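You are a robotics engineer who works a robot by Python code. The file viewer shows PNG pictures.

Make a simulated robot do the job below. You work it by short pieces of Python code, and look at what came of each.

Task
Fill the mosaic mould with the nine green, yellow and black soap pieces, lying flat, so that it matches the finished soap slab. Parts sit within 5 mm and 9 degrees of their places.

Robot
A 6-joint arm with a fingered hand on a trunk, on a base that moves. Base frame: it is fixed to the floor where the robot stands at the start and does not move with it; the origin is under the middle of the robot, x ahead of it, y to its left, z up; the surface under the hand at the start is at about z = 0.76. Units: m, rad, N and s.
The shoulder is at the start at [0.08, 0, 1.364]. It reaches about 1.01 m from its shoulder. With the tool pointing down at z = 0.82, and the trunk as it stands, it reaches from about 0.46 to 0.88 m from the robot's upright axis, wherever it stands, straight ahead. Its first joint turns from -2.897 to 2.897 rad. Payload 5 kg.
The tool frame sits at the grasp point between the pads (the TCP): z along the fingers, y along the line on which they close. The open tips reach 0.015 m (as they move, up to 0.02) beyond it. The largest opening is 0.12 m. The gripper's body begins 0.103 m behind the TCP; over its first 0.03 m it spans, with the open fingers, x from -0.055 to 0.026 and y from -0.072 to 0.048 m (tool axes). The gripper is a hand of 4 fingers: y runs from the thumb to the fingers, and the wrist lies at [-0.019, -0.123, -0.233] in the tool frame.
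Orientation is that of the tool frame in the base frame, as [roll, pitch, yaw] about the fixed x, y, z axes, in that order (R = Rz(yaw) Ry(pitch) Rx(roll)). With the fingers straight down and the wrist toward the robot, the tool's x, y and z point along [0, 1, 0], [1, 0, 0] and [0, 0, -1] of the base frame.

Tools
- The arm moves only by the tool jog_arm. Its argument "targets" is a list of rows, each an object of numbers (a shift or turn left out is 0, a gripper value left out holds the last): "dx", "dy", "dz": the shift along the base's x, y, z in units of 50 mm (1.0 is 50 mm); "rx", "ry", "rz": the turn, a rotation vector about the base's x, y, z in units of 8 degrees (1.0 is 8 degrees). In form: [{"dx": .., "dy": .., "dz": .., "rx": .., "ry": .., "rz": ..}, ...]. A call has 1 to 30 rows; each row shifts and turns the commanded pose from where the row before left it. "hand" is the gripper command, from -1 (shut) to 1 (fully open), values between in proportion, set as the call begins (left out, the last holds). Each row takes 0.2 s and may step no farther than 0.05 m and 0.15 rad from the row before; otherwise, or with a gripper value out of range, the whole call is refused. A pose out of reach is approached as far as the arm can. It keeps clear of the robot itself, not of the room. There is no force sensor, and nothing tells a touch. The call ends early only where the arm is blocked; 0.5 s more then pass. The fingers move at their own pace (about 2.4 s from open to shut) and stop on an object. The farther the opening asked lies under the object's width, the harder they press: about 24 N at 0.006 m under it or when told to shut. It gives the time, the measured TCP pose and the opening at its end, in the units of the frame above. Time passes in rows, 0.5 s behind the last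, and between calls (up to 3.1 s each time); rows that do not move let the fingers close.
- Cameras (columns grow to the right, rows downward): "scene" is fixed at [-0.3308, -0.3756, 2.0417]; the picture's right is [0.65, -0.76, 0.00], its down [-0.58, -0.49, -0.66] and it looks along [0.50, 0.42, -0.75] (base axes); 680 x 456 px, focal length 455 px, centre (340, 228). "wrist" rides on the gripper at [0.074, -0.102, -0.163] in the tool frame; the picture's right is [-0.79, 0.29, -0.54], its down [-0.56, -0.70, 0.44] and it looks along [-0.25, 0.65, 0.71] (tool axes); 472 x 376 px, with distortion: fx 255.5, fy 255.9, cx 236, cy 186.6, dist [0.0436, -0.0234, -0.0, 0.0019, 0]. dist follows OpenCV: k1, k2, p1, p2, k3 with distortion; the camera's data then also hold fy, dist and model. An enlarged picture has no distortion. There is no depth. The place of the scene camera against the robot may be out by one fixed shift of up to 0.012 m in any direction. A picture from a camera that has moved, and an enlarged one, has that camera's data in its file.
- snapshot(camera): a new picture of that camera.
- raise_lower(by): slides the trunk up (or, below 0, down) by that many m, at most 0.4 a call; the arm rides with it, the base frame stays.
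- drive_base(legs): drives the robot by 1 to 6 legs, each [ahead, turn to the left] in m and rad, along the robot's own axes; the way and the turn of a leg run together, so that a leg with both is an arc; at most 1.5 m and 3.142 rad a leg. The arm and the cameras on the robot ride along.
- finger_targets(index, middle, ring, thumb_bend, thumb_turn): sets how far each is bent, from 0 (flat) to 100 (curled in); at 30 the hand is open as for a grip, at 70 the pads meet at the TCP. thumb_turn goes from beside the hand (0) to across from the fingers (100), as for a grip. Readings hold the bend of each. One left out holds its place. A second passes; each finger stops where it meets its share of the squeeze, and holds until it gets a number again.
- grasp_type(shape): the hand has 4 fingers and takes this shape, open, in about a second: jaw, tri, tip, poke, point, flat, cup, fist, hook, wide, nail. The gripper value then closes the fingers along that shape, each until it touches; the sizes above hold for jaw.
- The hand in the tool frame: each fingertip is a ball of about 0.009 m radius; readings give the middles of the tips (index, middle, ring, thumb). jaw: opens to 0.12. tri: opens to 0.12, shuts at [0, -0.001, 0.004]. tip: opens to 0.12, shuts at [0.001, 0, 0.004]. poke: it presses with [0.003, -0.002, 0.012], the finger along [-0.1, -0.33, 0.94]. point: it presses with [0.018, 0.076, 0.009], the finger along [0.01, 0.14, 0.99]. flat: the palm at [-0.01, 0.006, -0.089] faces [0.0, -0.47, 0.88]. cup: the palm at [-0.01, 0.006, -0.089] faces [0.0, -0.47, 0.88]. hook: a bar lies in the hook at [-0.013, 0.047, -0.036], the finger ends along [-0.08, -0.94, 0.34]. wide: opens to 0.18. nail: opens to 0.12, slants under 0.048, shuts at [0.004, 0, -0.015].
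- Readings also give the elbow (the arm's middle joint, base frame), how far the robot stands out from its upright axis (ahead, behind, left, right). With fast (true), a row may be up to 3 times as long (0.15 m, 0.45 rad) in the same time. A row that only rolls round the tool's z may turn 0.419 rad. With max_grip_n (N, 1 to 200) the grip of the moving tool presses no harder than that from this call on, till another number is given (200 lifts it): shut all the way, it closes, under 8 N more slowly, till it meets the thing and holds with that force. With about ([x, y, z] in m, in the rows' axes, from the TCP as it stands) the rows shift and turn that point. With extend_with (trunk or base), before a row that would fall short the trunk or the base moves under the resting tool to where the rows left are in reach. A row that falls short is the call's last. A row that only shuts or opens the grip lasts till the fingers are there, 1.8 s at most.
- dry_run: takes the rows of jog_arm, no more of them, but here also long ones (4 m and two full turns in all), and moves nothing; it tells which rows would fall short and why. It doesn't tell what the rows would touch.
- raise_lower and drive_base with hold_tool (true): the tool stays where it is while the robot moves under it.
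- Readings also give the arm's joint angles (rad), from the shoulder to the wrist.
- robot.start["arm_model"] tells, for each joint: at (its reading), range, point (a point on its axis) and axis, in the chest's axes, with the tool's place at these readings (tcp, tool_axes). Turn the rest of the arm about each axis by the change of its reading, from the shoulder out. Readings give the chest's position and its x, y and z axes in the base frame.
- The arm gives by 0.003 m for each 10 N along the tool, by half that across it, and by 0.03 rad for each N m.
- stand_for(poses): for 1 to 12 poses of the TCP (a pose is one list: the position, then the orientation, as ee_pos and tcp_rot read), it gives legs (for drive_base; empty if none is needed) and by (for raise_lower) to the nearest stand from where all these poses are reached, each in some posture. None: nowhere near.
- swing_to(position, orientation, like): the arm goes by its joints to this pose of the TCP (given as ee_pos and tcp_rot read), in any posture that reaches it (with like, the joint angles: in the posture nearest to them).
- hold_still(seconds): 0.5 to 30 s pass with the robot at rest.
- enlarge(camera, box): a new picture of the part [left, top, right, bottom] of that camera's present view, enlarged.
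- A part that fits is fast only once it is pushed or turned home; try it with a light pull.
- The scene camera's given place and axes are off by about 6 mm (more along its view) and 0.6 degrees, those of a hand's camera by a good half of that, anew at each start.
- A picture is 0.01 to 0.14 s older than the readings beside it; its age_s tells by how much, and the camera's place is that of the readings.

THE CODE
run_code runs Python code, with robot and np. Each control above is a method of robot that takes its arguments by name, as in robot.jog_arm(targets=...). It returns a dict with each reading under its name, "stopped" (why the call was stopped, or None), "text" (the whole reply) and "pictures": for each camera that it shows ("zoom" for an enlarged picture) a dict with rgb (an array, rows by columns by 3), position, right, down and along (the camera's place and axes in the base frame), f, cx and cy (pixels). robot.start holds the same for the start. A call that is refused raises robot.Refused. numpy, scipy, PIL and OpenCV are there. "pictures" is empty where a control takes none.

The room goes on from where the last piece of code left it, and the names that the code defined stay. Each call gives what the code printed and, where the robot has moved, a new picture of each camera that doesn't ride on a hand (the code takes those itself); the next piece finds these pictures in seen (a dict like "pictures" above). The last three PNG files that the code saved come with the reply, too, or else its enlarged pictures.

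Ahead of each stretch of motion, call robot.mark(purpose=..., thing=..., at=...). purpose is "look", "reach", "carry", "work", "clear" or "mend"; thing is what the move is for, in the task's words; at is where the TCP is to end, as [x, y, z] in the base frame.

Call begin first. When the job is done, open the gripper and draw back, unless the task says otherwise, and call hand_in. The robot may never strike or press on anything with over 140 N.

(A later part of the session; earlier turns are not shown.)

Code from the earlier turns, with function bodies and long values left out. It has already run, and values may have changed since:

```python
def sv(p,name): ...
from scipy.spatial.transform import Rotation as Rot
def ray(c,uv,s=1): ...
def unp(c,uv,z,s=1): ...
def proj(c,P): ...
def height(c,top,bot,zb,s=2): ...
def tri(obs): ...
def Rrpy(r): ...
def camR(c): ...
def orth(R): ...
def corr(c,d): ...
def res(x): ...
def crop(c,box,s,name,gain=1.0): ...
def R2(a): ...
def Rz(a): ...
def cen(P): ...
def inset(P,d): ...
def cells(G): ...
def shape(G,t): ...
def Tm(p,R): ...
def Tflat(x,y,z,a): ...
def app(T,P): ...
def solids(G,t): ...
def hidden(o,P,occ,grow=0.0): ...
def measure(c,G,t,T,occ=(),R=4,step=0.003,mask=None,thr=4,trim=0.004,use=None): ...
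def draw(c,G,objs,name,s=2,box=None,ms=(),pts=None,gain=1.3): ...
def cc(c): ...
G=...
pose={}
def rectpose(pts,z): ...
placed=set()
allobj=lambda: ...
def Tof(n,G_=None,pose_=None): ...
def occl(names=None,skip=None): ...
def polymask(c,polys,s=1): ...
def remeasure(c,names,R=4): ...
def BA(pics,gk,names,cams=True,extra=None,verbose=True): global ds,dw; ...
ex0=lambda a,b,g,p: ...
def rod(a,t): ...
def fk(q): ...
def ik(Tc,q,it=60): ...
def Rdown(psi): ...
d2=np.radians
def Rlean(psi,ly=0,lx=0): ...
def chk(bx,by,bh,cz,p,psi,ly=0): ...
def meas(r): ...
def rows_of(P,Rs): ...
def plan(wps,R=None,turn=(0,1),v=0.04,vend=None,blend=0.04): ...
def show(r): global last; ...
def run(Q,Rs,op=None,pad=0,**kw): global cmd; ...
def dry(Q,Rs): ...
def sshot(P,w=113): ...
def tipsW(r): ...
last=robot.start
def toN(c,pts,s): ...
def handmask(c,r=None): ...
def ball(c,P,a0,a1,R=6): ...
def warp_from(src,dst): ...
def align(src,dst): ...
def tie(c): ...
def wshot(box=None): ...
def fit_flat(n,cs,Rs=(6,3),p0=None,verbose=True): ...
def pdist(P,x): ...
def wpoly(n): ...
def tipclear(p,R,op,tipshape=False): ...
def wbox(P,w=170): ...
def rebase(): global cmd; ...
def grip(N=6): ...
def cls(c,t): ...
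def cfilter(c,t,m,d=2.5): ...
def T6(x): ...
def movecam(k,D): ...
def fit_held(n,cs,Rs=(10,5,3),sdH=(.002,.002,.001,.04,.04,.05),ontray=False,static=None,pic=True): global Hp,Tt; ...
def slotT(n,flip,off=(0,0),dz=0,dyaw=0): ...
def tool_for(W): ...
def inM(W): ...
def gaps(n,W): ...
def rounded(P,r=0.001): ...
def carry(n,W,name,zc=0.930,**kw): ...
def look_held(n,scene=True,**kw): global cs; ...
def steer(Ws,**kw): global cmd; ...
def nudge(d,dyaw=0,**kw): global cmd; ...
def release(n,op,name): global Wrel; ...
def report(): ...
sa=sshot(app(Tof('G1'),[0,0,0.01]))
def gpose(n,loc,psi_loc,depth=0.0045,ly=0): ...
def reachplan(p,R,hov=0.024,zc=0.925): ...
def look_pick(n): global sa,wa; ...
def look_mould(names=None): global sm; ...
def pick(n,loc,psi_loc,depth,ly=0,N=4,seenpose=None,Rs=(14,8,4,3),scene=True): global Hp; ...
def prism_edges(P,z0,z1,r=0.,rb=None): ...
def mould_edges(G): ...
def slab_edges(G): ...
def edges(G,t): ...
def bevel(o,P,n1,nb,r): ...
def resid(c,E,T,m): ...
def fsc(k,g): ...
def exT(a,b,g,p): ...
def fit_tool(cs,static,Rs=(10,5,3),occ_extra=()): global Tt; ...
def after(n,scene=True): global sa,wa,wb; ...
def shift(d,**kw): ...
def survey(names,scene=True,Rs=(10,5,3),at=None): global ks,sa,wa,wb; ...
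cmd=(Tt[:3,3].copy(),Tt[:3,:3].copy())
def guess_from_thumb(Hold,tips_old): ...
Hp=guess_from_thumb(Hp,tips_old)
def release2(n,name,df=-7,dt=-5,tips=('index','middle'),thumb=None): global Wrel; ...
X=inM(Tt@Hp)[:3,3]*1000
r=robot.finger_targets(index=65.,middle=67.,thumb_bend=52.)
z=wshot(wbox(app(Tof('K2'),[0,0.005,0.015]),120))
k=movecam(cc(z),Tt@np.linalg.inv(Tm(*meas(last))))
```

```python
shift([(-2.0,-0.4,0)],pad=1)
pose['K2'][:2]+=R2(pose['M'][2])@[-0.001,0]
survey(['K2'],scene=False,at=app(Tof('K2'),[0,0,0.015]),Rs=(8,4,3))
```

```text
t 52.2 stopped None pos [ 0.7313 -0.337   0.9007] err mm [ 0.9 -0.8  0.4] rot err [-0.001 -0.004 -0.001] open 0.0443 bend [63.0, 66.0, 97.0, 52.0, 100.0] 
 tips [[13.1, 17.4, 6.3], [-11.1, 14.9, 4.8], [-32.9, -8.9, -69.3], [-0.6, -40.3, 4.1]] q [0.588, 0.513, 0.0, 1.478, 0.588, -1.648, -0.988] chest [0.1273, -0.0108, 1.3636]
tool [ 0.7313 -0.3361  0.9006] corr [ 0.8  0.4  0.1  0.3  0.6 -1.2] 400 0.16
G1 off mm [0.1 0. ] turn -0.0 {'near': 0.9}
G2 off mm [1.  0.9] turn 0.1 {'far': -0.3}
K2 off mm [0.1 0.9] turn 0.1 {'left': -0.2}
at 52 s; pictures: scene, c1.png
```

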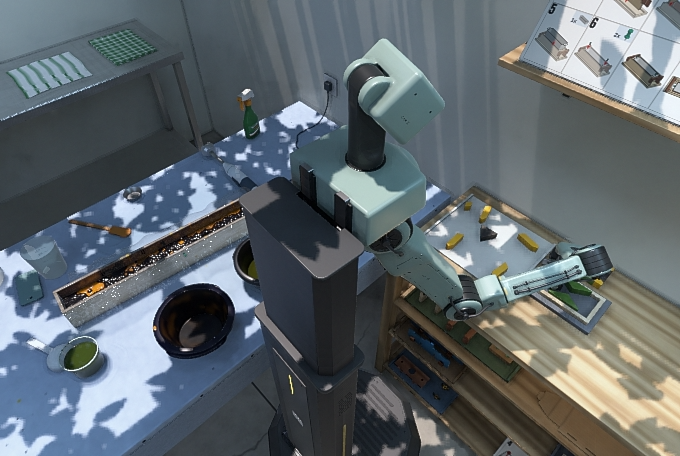

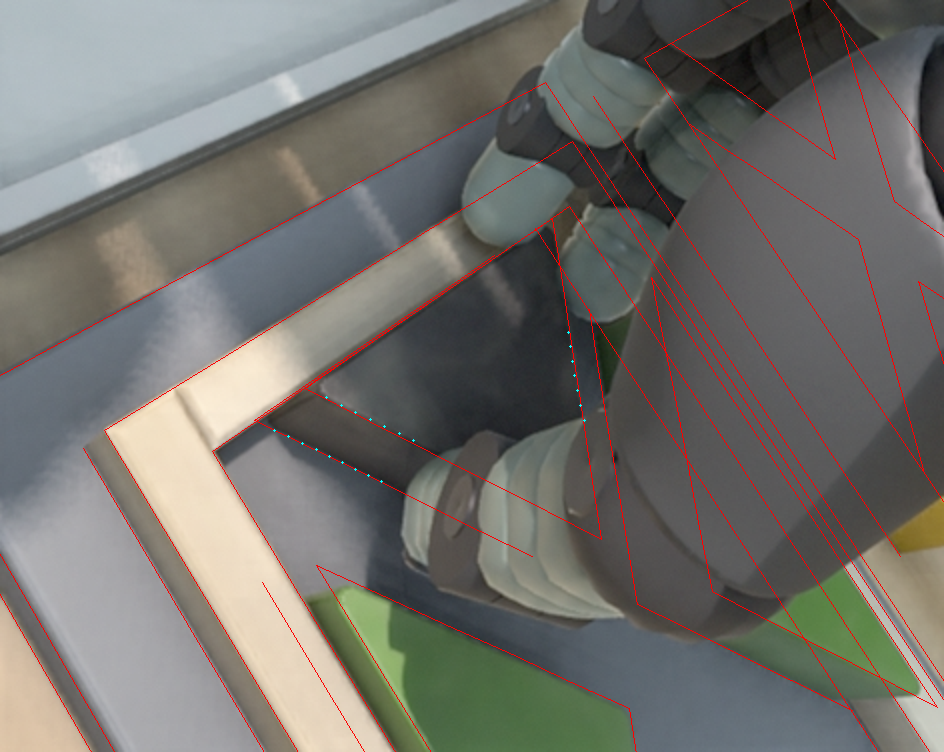

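```python
robot.mark(purpose='clear',thing='black soap piece',at=(cmd[0]+[0,0,0.03]).tolist())
r=robot.finger_targets(index=58.,middle=58.,thumb_bend=47.); show(r)
V2=shape(G,'K')[2]; u2=np.array([np.cos(d2(150)),np.sin(d2(150))]); locK2=V2-u2*0.0345
p,R=gpose('K1',locK2,d2(150),0.0006); tipclear(p,R,0.057)
def reach(p,R,name,op,hov=0.022,zc=0.925,**kw):
    global cmd
    robot.mark(purpose='reach',thing=name,at=p.tolist()); cmd=(Tt[:3,3].copy(),Tt[:3,:3].copy()); a=cmd[0]
    Q,Rs=plan([np.r_[a[:2],max(zc+0.008,a[2]+0.03)],np.r_[p[:2],zc],p+[0,0,hov]],R,turn=(0.12,0.92),blend=0.02,vend=0.008); return run(Q,Rs,op=op,**kw)
reach(p,R,'black soap piece',0.060,max_grip_n=4)
sp=look_pick('K1'); look_mould()
```

```text
t 53.4 stopped None pos [ 0.7312 -0.3366  0.9006] err mm [ 0.8 -0.4  0.3] rot err [-0.001 -0.004 -0.001] open 0.0532 bend [61.0, 65.0, 97.0, 46.0, 100.0] 
 tips [[12.6, 20.2, 5.1], [-12.7, 15.4, 4.5], [-32.9, -8.9, -69.3], [-2.6, -45.9, 4.5]] q [0.588, 0.513, 0.0, 1.48, 0.588, -1.648, -0.988] chest [0.1273, -0.0107, 1.3637]
  tip [(2.9, 'K1'), (18.2, 'YA')]
  tip [(3.3, 'K1'), (5.6, 'YA')]
  tip [(6.6, 'K1'), (80.2, 'YB')]
t 55.9 stopped None pos [ 0.775  -0.0869  0.9045] err mm [-0.6 -0.6 -2.3] rot err [-0.003  0.007 -0.003] open 0.0579 bend [50.0, 50.0, 95.0, 52.0, 100.0] 
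 tips [[11.0, 37.4, 5.4], [-11.6, 38.6, 4.9], [-33.2, -8.8, -65.1], [-0.4, -39.7, 2.3]] q [0.176, 0.49, 0.0, 1.538, 0.637, -1.794, -1.096] chest [0.1272, -0.0105, 1.3637]
K1 [ 0.7738 -0.0907] -93.23 [55] med 0.21
 seen by wrist, off [-0.8 -1.3] -0.0
mould moved [ 0.05 -0.05 -0.06]
G1 off mm [0.1 0.1] turn -0.0 {'near': 0.9}
G2 off mm [1.  0.9] turn 0.1 {'far': -0.3}
K2 off mm [0.3 0.8] turn 0.0 {'left': -0.1}
at 56 s; pictures: scene, c1.png, c2.png, c3.png
```

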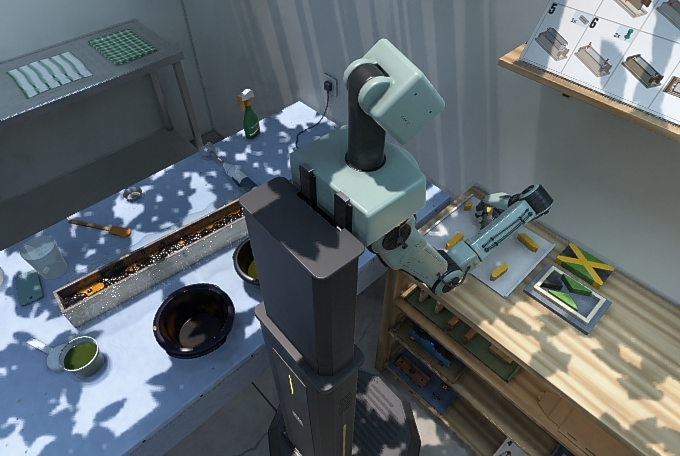

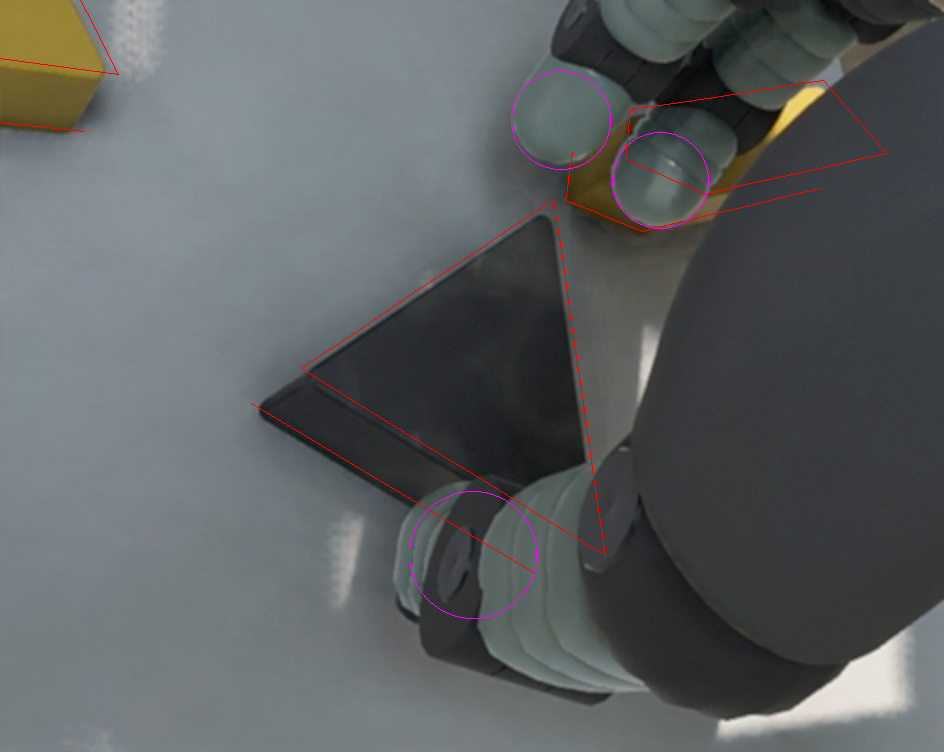

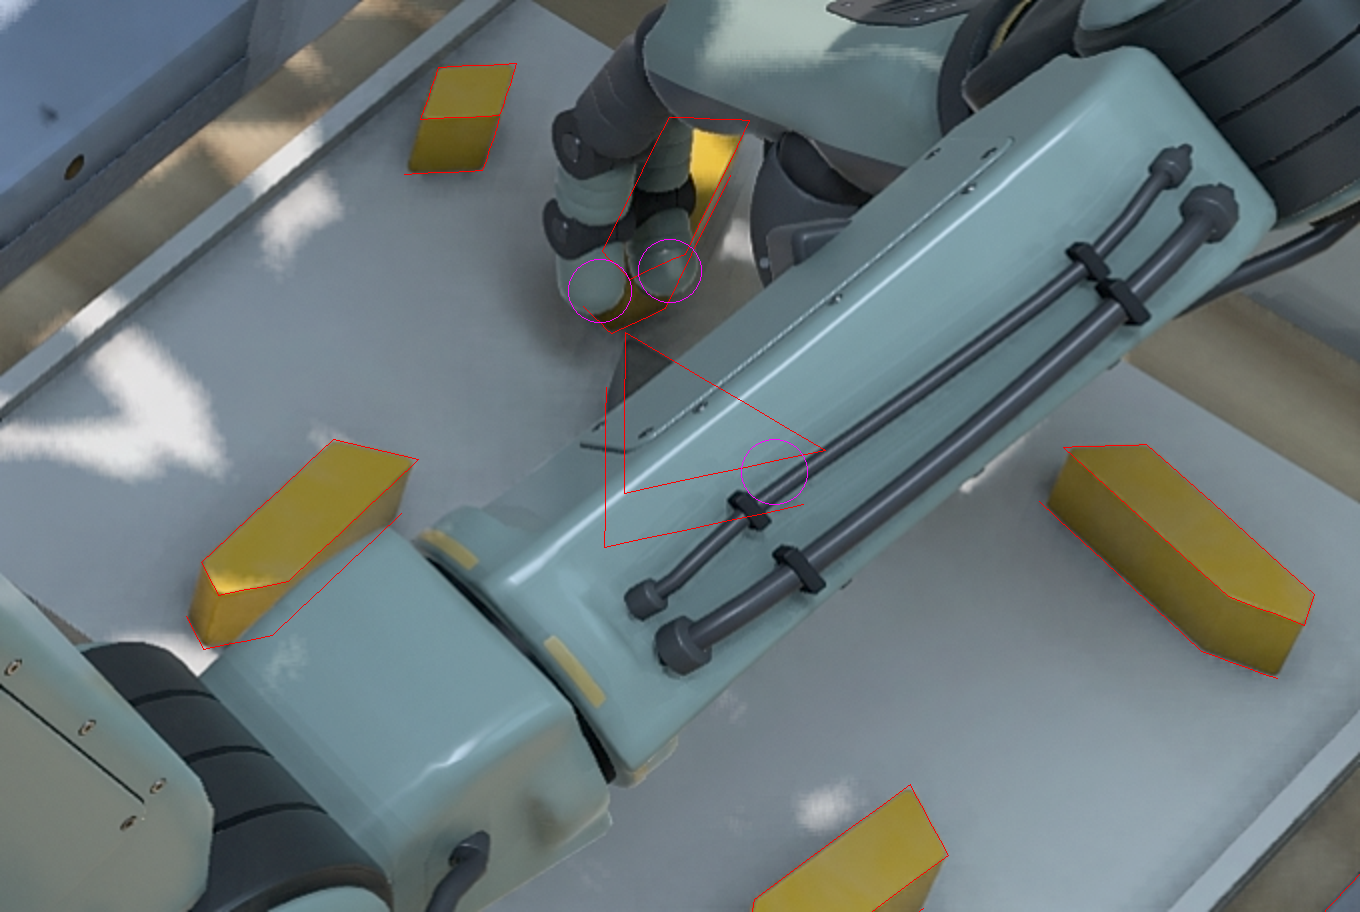

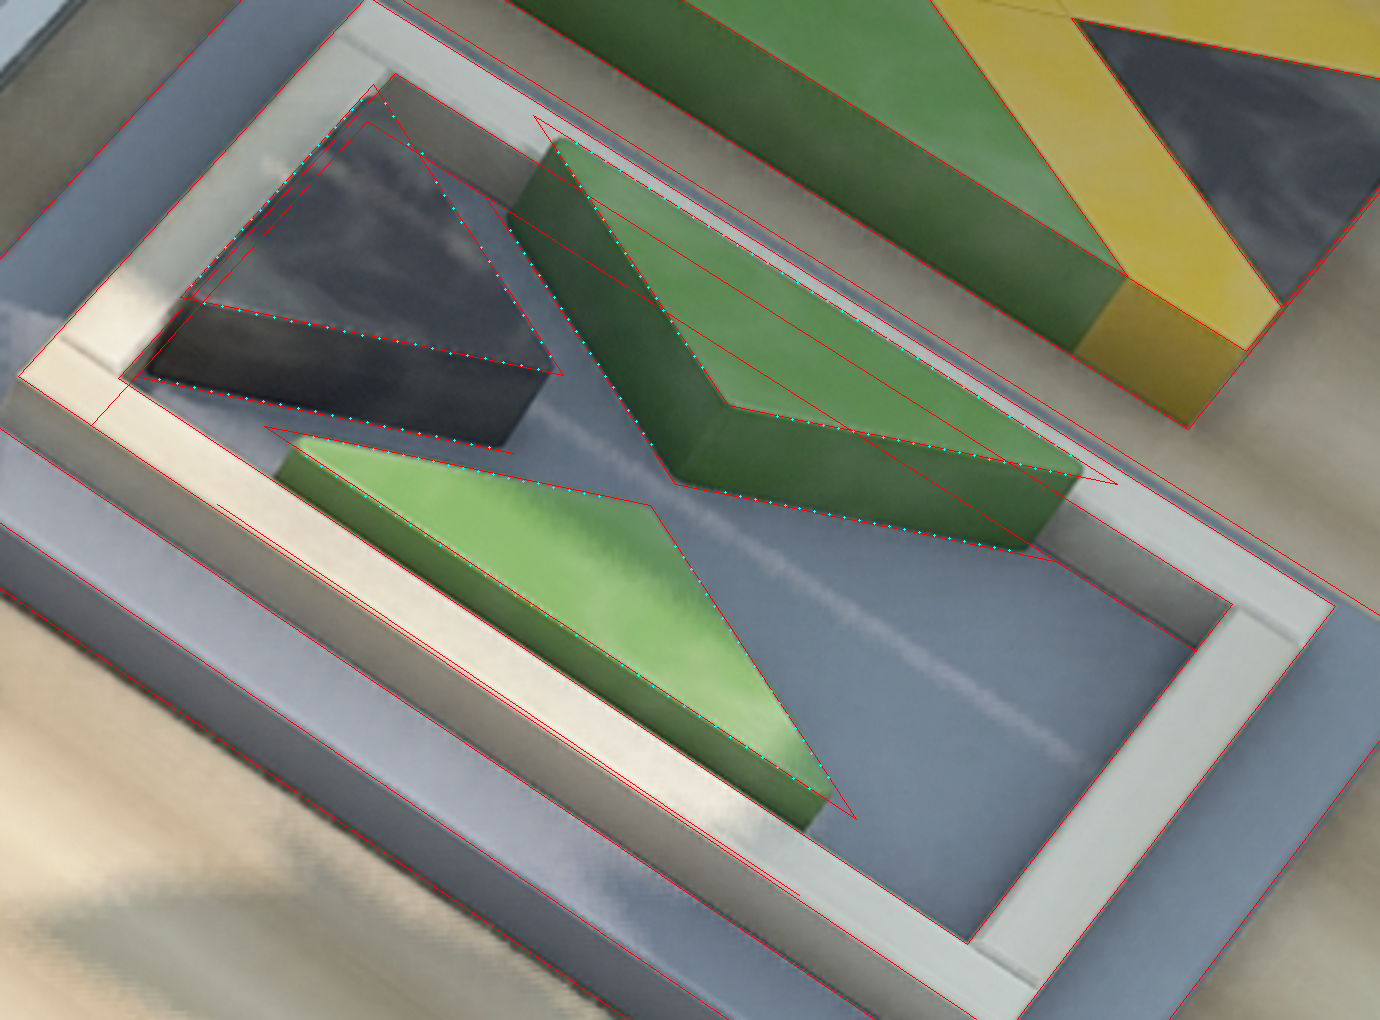

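```python
def rebase(k=0.55):
    global cmd
    p,R=meas(last); cmd=(cmd[0]+k*(p-cmd[0]),Rot.from_rotvec(0.3*Rot.from_matrix(R@cmd[1].T).as_rotvec()).as_matrix()@cmd[1])
def tips_in_piece(): print('tips on piece',(app(np.linalg.inv(Hp),np.array(last['fingertips'])[[0,1,3]])*1000).round(1).tolist())
pick('K1',locK2,d2(150),0.0008,seenpose=sp,N=2.2,scene=False); tips_in_piece()
```

```text
t 57.0 stopped None pos [ 0.7745 -0.0881  0.8853] err mm [-0.2 -0.5  0.7] rot err [-0.001  0.004 -0.003] open 0.0579 bend [50.0, 50.0, 95.0, 52.0, 100.0] 
 tips [[11.0, 37.4, 5.4], [-11.6, 38.6, 4.9], [-33.2, -8.8, -65.1], [-0.4, -39.7, 2.3]] q [0.182, 0.475, 0.0, 1.506, 0.632, -1.758, -1.127] chest [0.1274, -0.0105, 1.3636]
t 58.3 stopped None pos [ 0.7744 -0.0879  0.8855] err mm [-0.3 -0.3  0.9] rot err [-0.002  0.002 -0.003] open 0.0359 bend [62.0, 56.0, 95.0, 54.0, 100.0] 
 tips [[12.1, 20.4, 6.5], [-12.0, 29.3, 4.8], [-33.2, -8.8, -65.1], [-0.7, -34.2, 4.1]] q [0.182, 0.475, 0.0, 1.508, 0.632, -1.758, -1.127] chest [0.1272, -0.0104, 1.3637]
tool corr [ 0.2  0.3 -0.2 -0.   0.1  0.1] in-hand change mm [ 2.7 -0.2 -0.1] deg [-0.3 -0.1 -0.8] sd [0.37 0.41 0.6 ] [1.16 0.87 1.06] [(48, 0.11), (7, 0.35)]
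 piece [ 0.7726 -0.0943  0.8578] rpy [ -0.3  -0.1 -94.1]
 gaps ({'far': 0.2, 'left': -265.0}, 'low', np.float64(-9.3)) in mould frame [ 27.8 308.5  -9.1]
tips on piece [[-30.5, 0.7, 21.4], [-26.5, 26.0, 23.2], [23.3, -14.9, 23.8]]
at 58 s; pictures: scene, c1.png
```

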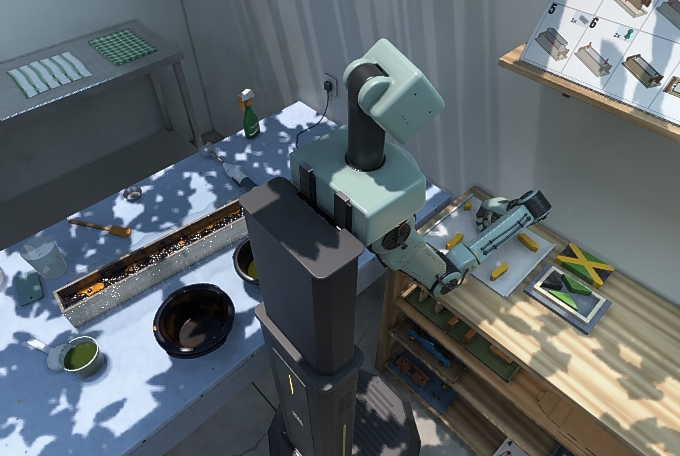

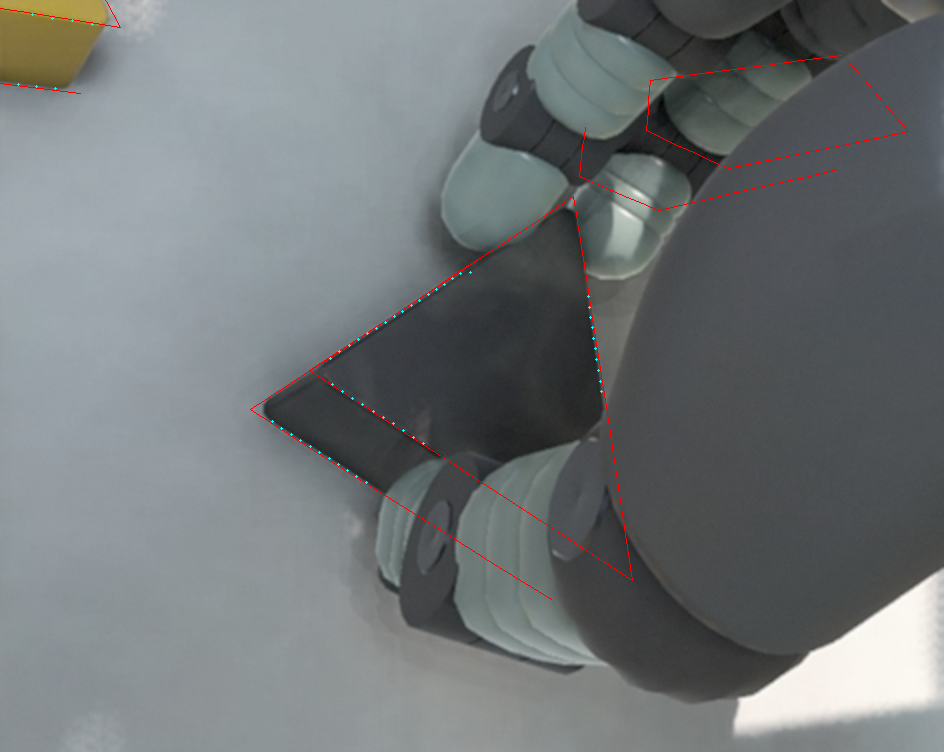

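```python
cmd=(Tt[:3,3].copy(),Tt[:3,:3].copy()); tips_old=last['fingertips']
carry('K1',slotT('K1',True,off=(0.002,0.002),dz=0.027),'black soap piece',zc=0.930,pad=1)
Hp=guess_from_thumb(Hp,tips_old)
look_held('K1',Rs=(14,8,4,3),sdH=(.002,.002,.001,.03,.03,.04)); tips_in_piece()
```

```text
18 rows
t 62.3 stopped None pos [ 0.7152 -0.4556  0.9223] err mm [-1.1 -0.2  0.5] rot err [0.001 0.001 0.002] open 0.0356 bend [63.0, 57.0, 97.0, 55.0, 100.0] 
 tips [[12.1, 18.3, 4.9], [-12.0, 29.1, 4.0], [-32.8, -7.7, -69.0], [0.4, -32.7, 2.2]] q [0.607, 0.506, 0.0, 1.562, 0.087, -1.429, -0.133] chest [0.1273, -0.0103, 1.3637]
tool corr [ 1.2  1.   0.8  0.4 -0.   0.1] in-hand change mm [ 1.3  0.  -0.3] deg [-0.7  0.5 -0.2] sd [0.23 0.21 0.37] [0.58 0.44 0.26] [(44, 0.26), (128, 0.53), (90, 0.62), (0, 0)]
 piece [ 0.7101 -0.4538  0.8934] rpy [ -0.8   0.4 174. ]
 gaps ({'right': 2.4}, 'low', np.float64(26.0)) in mould frame [  2.5 -55.5  26.4]
tips on piece [[-28.8, -1.3, 22.9], [-26.5, 25.0, 24.3], [21.5, -15.9, 25.9]]
at 62 s; pictures: scene, c1.png, c2.png
```

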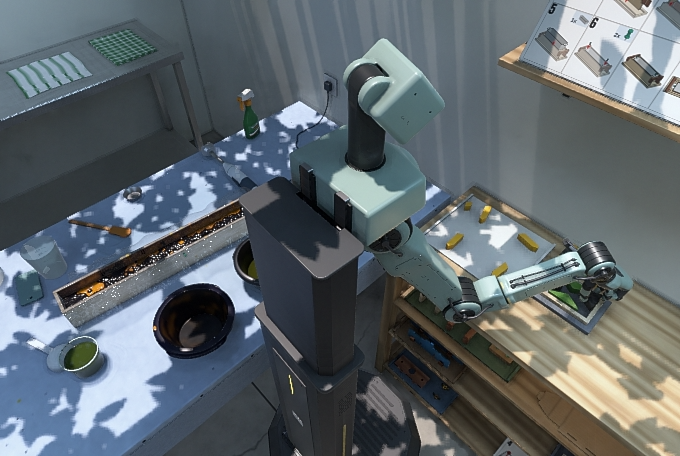

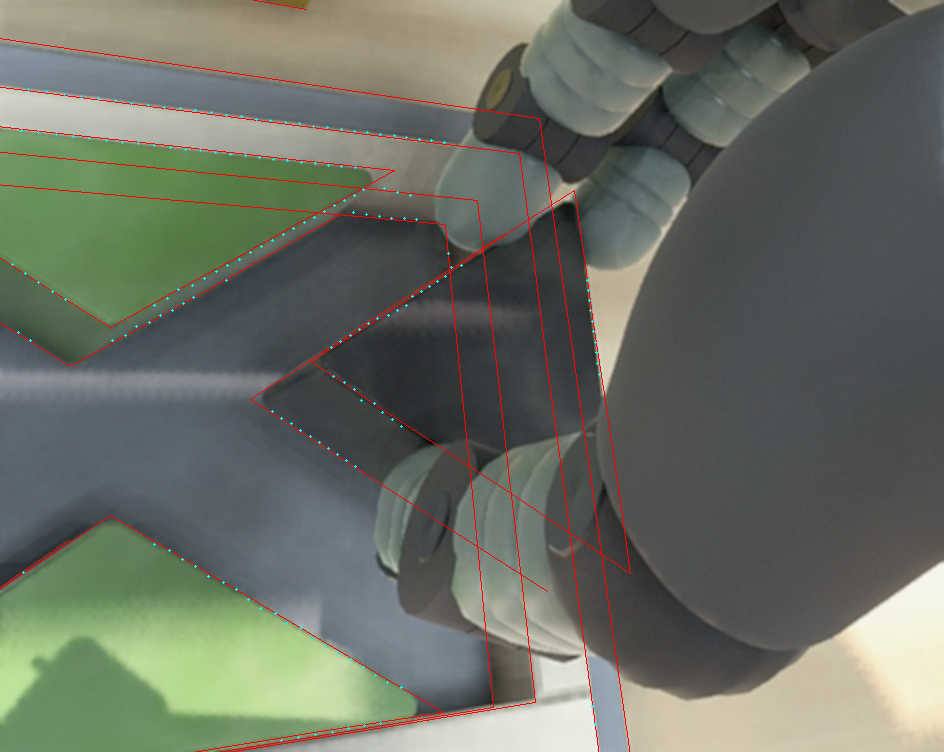

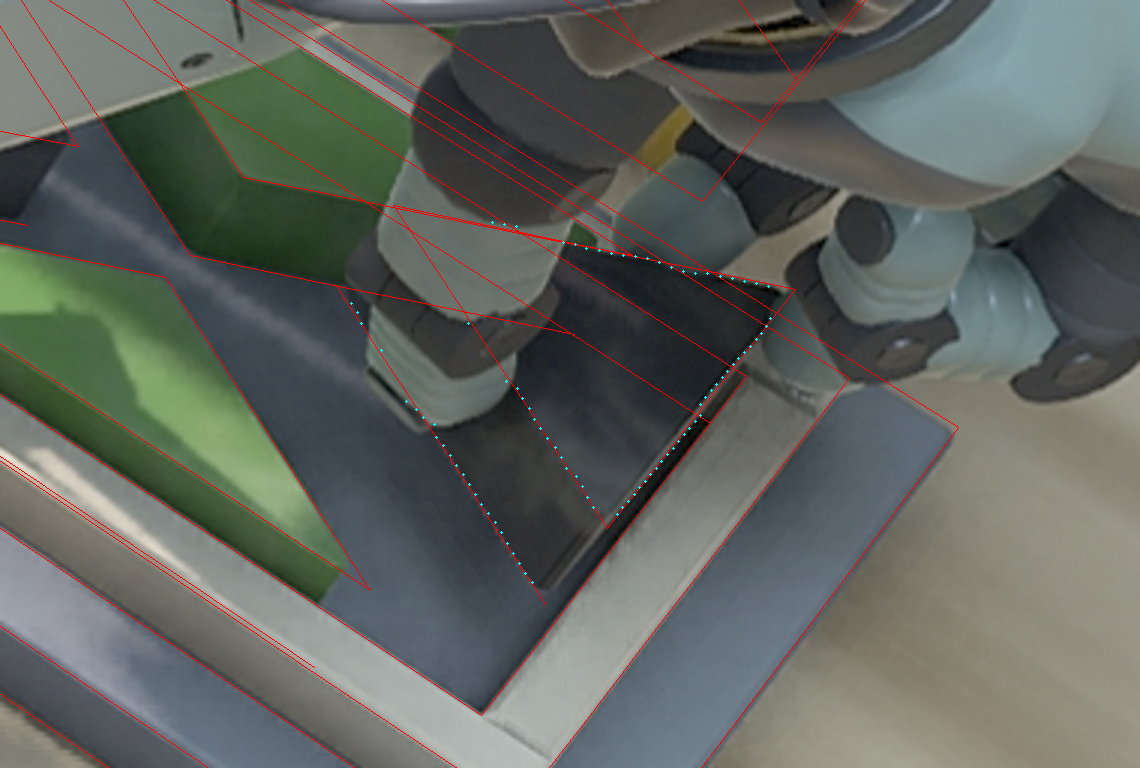

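```python
tips_old=last['fingertips']
steer([slotT('K1',True,off=o,dz=z) for o,z in [((0.0015,0.002),0.021),((0.001,0.002),0.013),((0.0008,0.0015),0.006),((0.0008,0.0003),0.0035)]],pad=1,max_grip_n=1.8)
Hp=guess_from_thumb(Hp,tips_old)
look_held('K1',Rs=(8,4,3),sdH=(.001,.001,.001,.02,.02,.03)); tips_in_piece()
```

```text
t 63.4 stopped None pos [ 0.7155 -0.4563  0.8969] err mm [ 0.4 -0.2 -1.6] rot err [-0.    -0.002 -0.002] open 0.0344 bend [63.0, 57.0, 97.0, 55.0, 100.0] 
 tips [[12.1, 18.3, 4.9], [-11.2, 29.1, 4.9], [-33.3, -6.9, -69.0], [-1.2, -34.4, 4.2]] q [0.604, 0.485, 0.0, 1.524, 0.073, -1.365, -0.14] chest [0.1271, -0.0104, 1.3637]
tool corr [ 0.1  0.9 -0.1  0.3 -0.5  0. ] in-hand change mm [-0.5  0.6  0.3] deg [0.3 0.  0.7] sd [0.22 0.19 0.34] [0.52 0.44 0.01] [(52, 0.66), (121, 0.41), (86, 0.37), (0, 0)]
 piece [ 0.7085 -0.4555  0.8692] rpy [  0.3   0.1 174.6]
 gaps ({'right': 0.4}, 'low', np.float64(2.1)) in mould frame [  1.1 -57.3   2.3]
tips on piece [[-29.8, -0.7, 22.6], [-27.6, 24.9, 22.9], [22.6, -15.3, 23.7]]
at 63 s; pictures: scene, c1.png, c2.png
```

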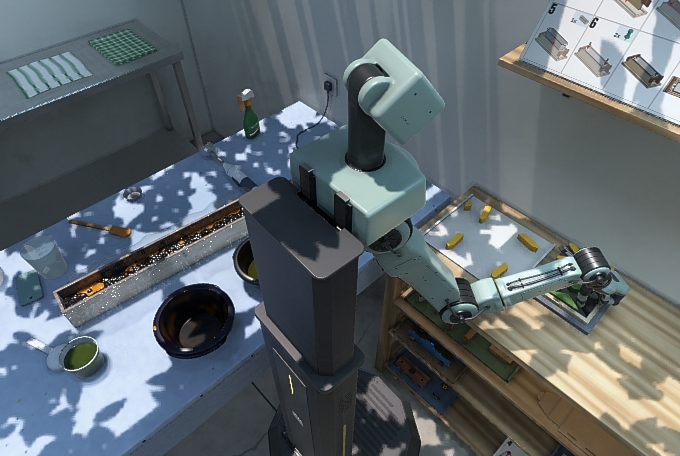

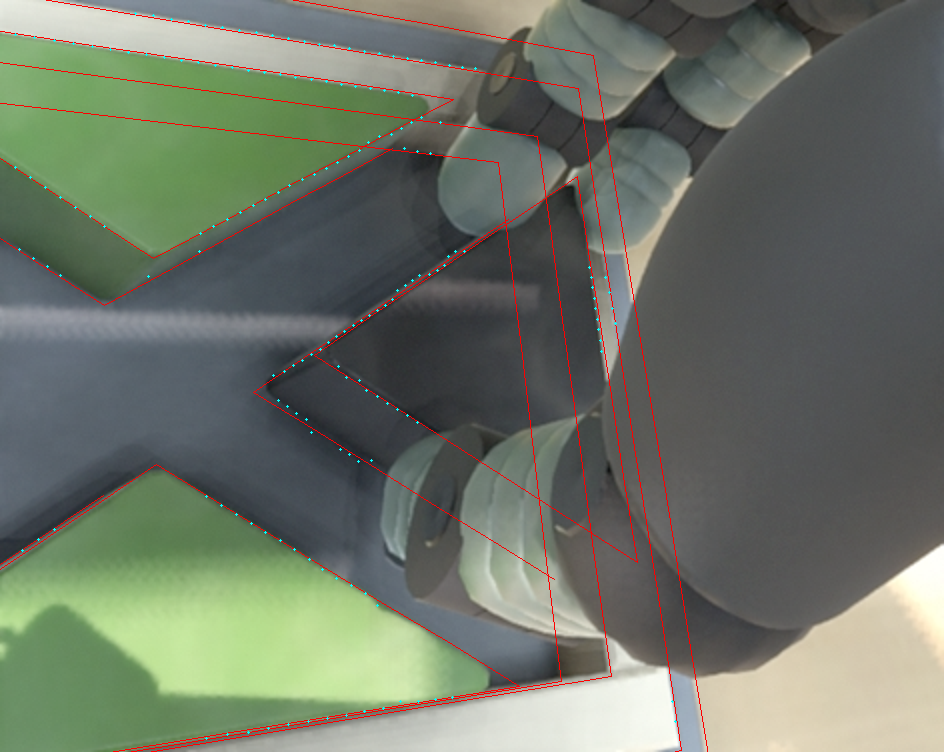

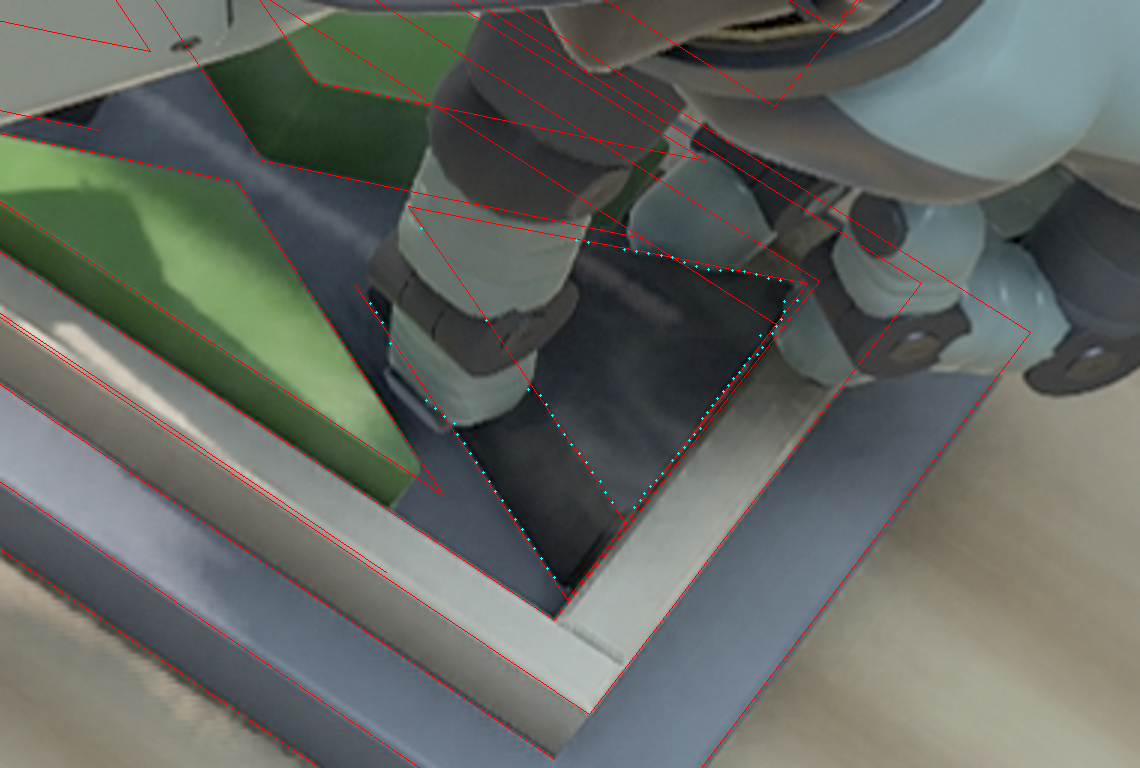

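```python
nudge([-0.3,-0.8,0.6],dyaw=-0.3,pad=1)
release('K1',0.054,'black soap piece')
survey(['K1'],at=app(Tof('K1'),[0,0,0.015]),Rs=(8,4,3))
pw=pose['K1'].copy(); fit_flat('K1',[sa],Rs=(4,2.5)); report(); pose['K1']=pw
```

```text
t 63.9 stopped None pos [ 0.7136 -0.4568  0.8978] err mm [-2.3  0.7  0.2] rot err [ 0.    -0.001  0.005] open 0.0344 bend [63.0, 56.0, 97.0, 55.0, 100.0] 
 tips [[12.1, 18.3, 4.9], [-11.2, 29.1, 4.9], [-33.3, -6.9, -69.0], [-1.2, -34.4, 4.2]] q [0.606, 0.485, 0.0, 1.525, 0.075, -1.367, -0.141] chest [0.1273, -0.0106, 1.3636]
t 65.1 stopped None pos [ 0.7136 -0.4571  0.8981] err mm [-2.3  0.4  0.5] rot err [ 0.    -0.001  0.005] open 0.0527 bend [52.0, 52.0, 95.0, 53.0, 100.0] 
 tips [[11.7, 36.0, 4.4], [-11.9, 35.7, 5.3], [-33.5, -8.3, -65.2], [-0.6, -37.5, 3.8]] q [0.606, 0.487, 0.0, 1.525, 0.075, -1.368, -0.141] chest [0.1273, -0.0106, 1.3636]
tool [ 0.7154 -0.4574  0.8982] corr [ 0.8  1.7 -0.1  0.3 -1.6  0.4] 755 0.18
G1 off mm [0.1 0.1] turn -0.0 {'near': 0.9}
G2 off mm [1.  0.9] turn 0.1 {'far': -0.3}
K1 off mm [ 2.3 -1.6] turn 2.1 {'right': -1.9}
K2 off mm [0.3 0.8] turn 0.0 {'left': -0.1}
K1 [ 0.71   -0.4566] 175.61 [67] med 0.44
G1 off mm [0.1 0.1] turn -0.0 {'near': 0.9}
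G2 off mm [1.  0.9] turn 0.1 {'far': -0.3}
K1 off mm [ 2.7 -1.1] turn 1.5 {'right': -1.1}
K2 off mm [0.3 0.8] turn 0.0 {'left': -0.1}
at 65 s; pictures: scene, c1.png, c2.png
```

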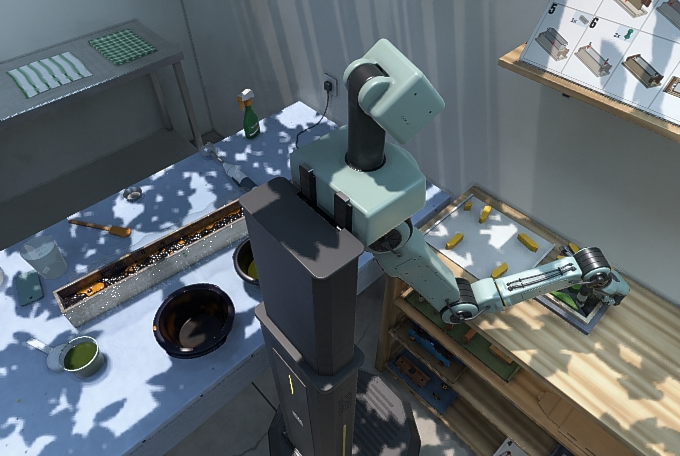

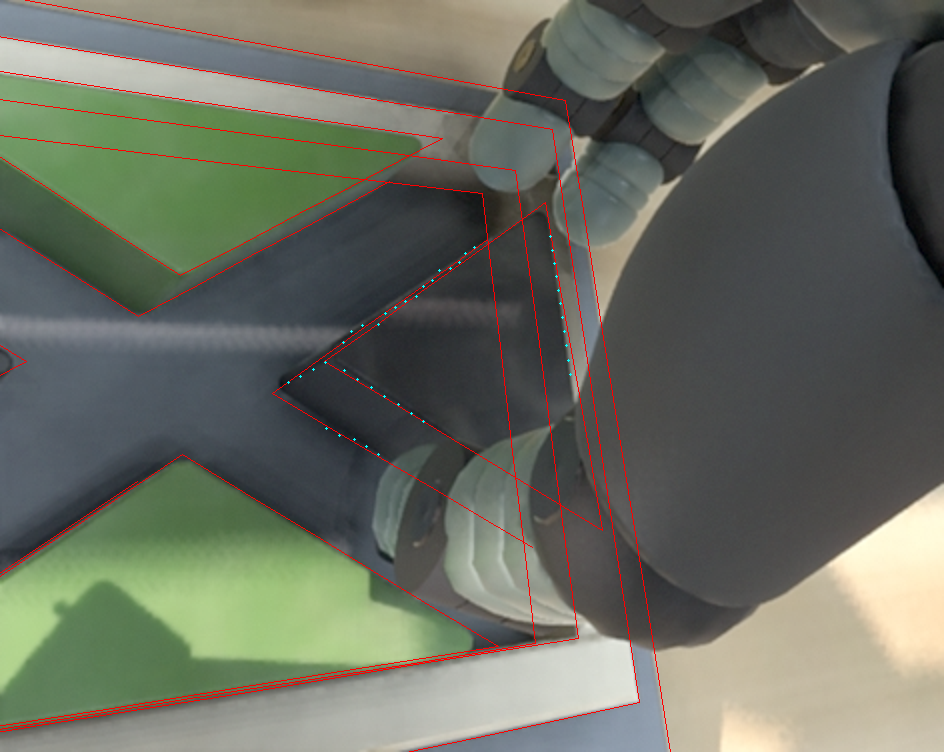

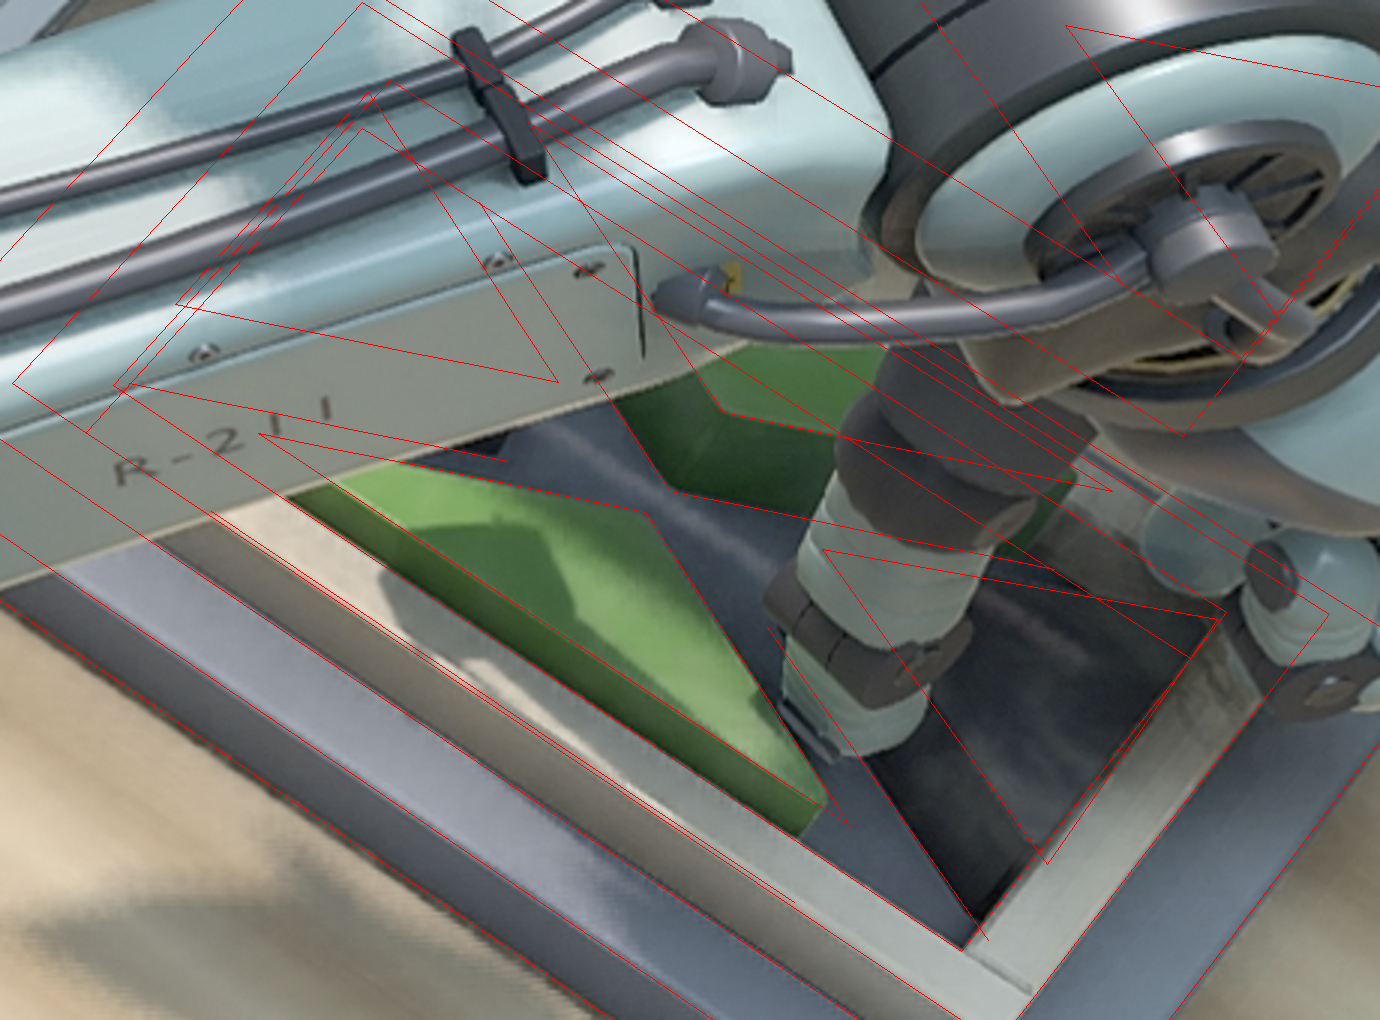

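```python
D_=Tt@np.linalg.inv(Tm(*meas(last)))
def avgshot(f,n=3):
    cs_=[f() for _ in range(n)]; c=cs_[0]; c['rgb']=np.mean([x['rgb'].astype('f4') for x in cs_],0); return c
z=avgshot(lambda:wshot(wbox(app(Tof('K1'),[0,-0.005,0.015]),125))); k=movecam(cc(z),D_)
s=avgshot(lambda:sshot(app(Tof('K1'),[0,0,0.015]),80))
def stretch(c,hi=110):
    d=dict(c); d['rgb']=np.clip(c['rgb']/hi,0,1)**1.2*255; d.pop('_s',None); return d
z2=stretch(z,120); s2=stretch(s,100)
for c,kk,nm in ((z2,k,'c1.png'),(s2,cc(s),'c2.png')):
    q=dict(kk); q['rgb']=c['rgb']; draw(q,G,[('K',Tof('K1'))],nm,s=2,gain=1.0)
print(k['f'],s['f'])
```

```text
965.8685834072508 3868.9
at 65 s; pictures: c1.png, c2.png
```

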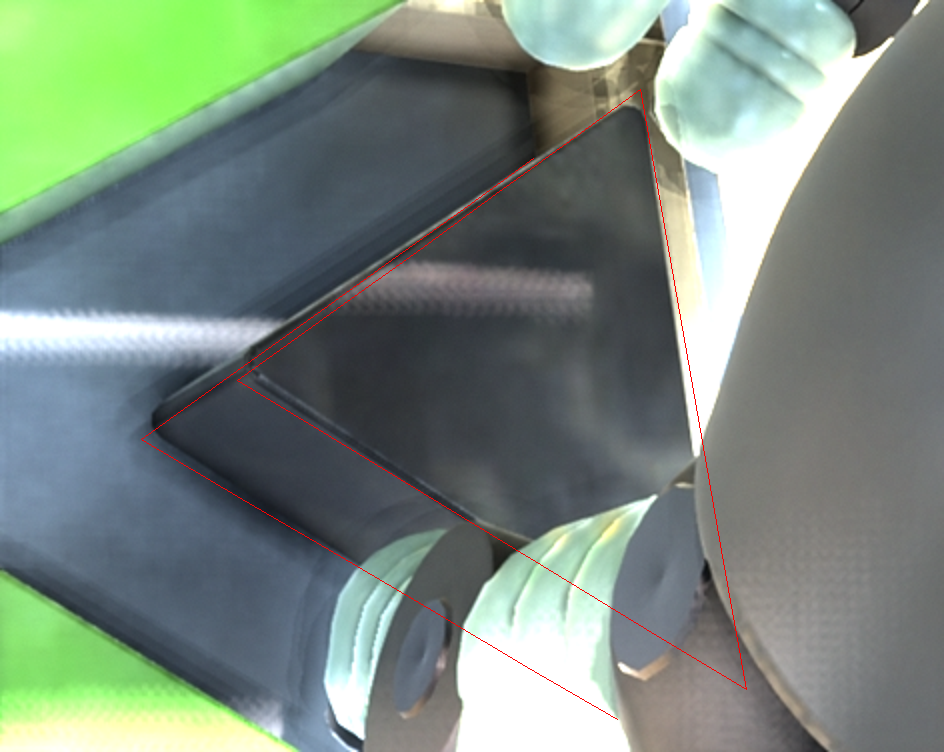

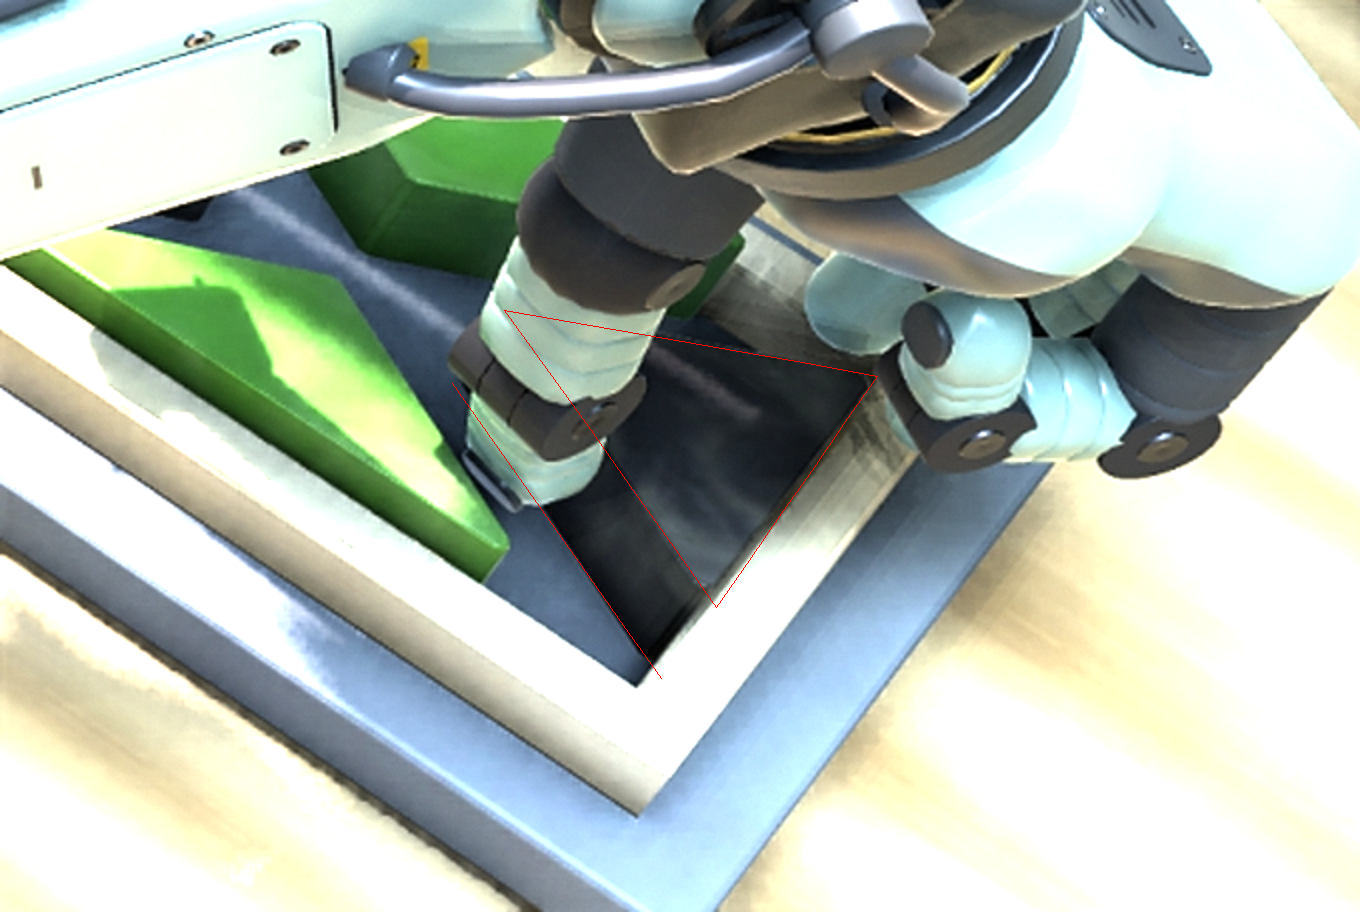

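```python
W_=slotT('K1',True,off=(0.003,-0.0008)); p0=np.r_[W_[:2,3],pose['M'][2]+np.pi]
fit_flat('K1',[k],Rs=(4,3),p0=p0); report(); pw=pose['K1'].copy(); fit_flat('K1',[s],Rs=(3,2.5),p0=p0); report()
fit_flat('K1',[k,s],Rs=(3,2.5),p0=p0)
for c,kk,nm in ((z2,k,'c1.png'),(s2,cc(s),'c2.png')):
    q=dict(kk); q['rgb']=c['rgb']; draw(q,G,[('K',Tof('K1'))],nm,s=2,gain=1.0)
def channels():
    "free width less the bar's width (mm) at the inner and outer end of each yellow slot"
    o={}; w=2*(G['b']-G['d'])
    for nm,g,kk in (('far left','G2','K2'),('near left','G1','K2'),('far right','G2','K1'),('near right','G1','K1')):
        sx=1 if 'far' in nm else -1; sy=1 if 'left' in nm else -1; ax=np.array([sx*G['hx'],sy*G['hy']]); ax/=np.linalg.norm(ax); r=[]
        for s_ in (0.025,0.06):
            x=app(Tof('M'),np.r_[ax*s_,0])[:2]; r.append(round((pdist(wpoly(g),x)+pdist(wpoly(kk),x)-w)*1000,1))
        o[nm]=[float(v) for v in r]
    return o
report(); print(channels())
```

```text
K1 [ 0.7101 -0.4563] 174.13 [47] med 0.14
G1 off mm [0.1 0.1] turn -0.0 {'near': 0.9}
G2 off mm [1.  0.9] turn 0.1 {'far': -0.3}
K1 off mm [ 2.8 -0.8] turn 0.0 {'right': -0.1}
K2 off mm [0.3 0.8] turn 0.0 {'left': -0.1}
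K1 [ 0.7106 -0.4561] 173.71 [59] med 0.28
G1 off mm [0.1 0.1] turn -0.0 {'near': 0.9}
G2 off mm [1.  0.9] turn 0.1 {'far': -0.3}
K1 off mm [ 3.2 -0.5] turn -0.4 {'right': 0.0}
K2 off mm [0.3 0.8] turn 0.0 {'left': -0.1}
K1 [ 0.7102 -0.4563] 174.12 [47, 61] med 0.29
G1 off mm [0.1 0.1] turn -0.0 {'near': 0.9}
G2 off mm [1.  0.9] turn 0.1 {'far': -0.3}
K1 off mm [ 2.8 -0.8] turn 0.0 {'right': -0.0}
K2 off mm [0.3 0.8] turn 0.0 {'left': -0.1}
{'far left': [2.5, 2.5], 'near left': [2.5, 2.5], 'far right': [1.3, 1.3], 'near right': [4.7, 4.7]}
at 65 s; pictures: c1.png, c2.png
```

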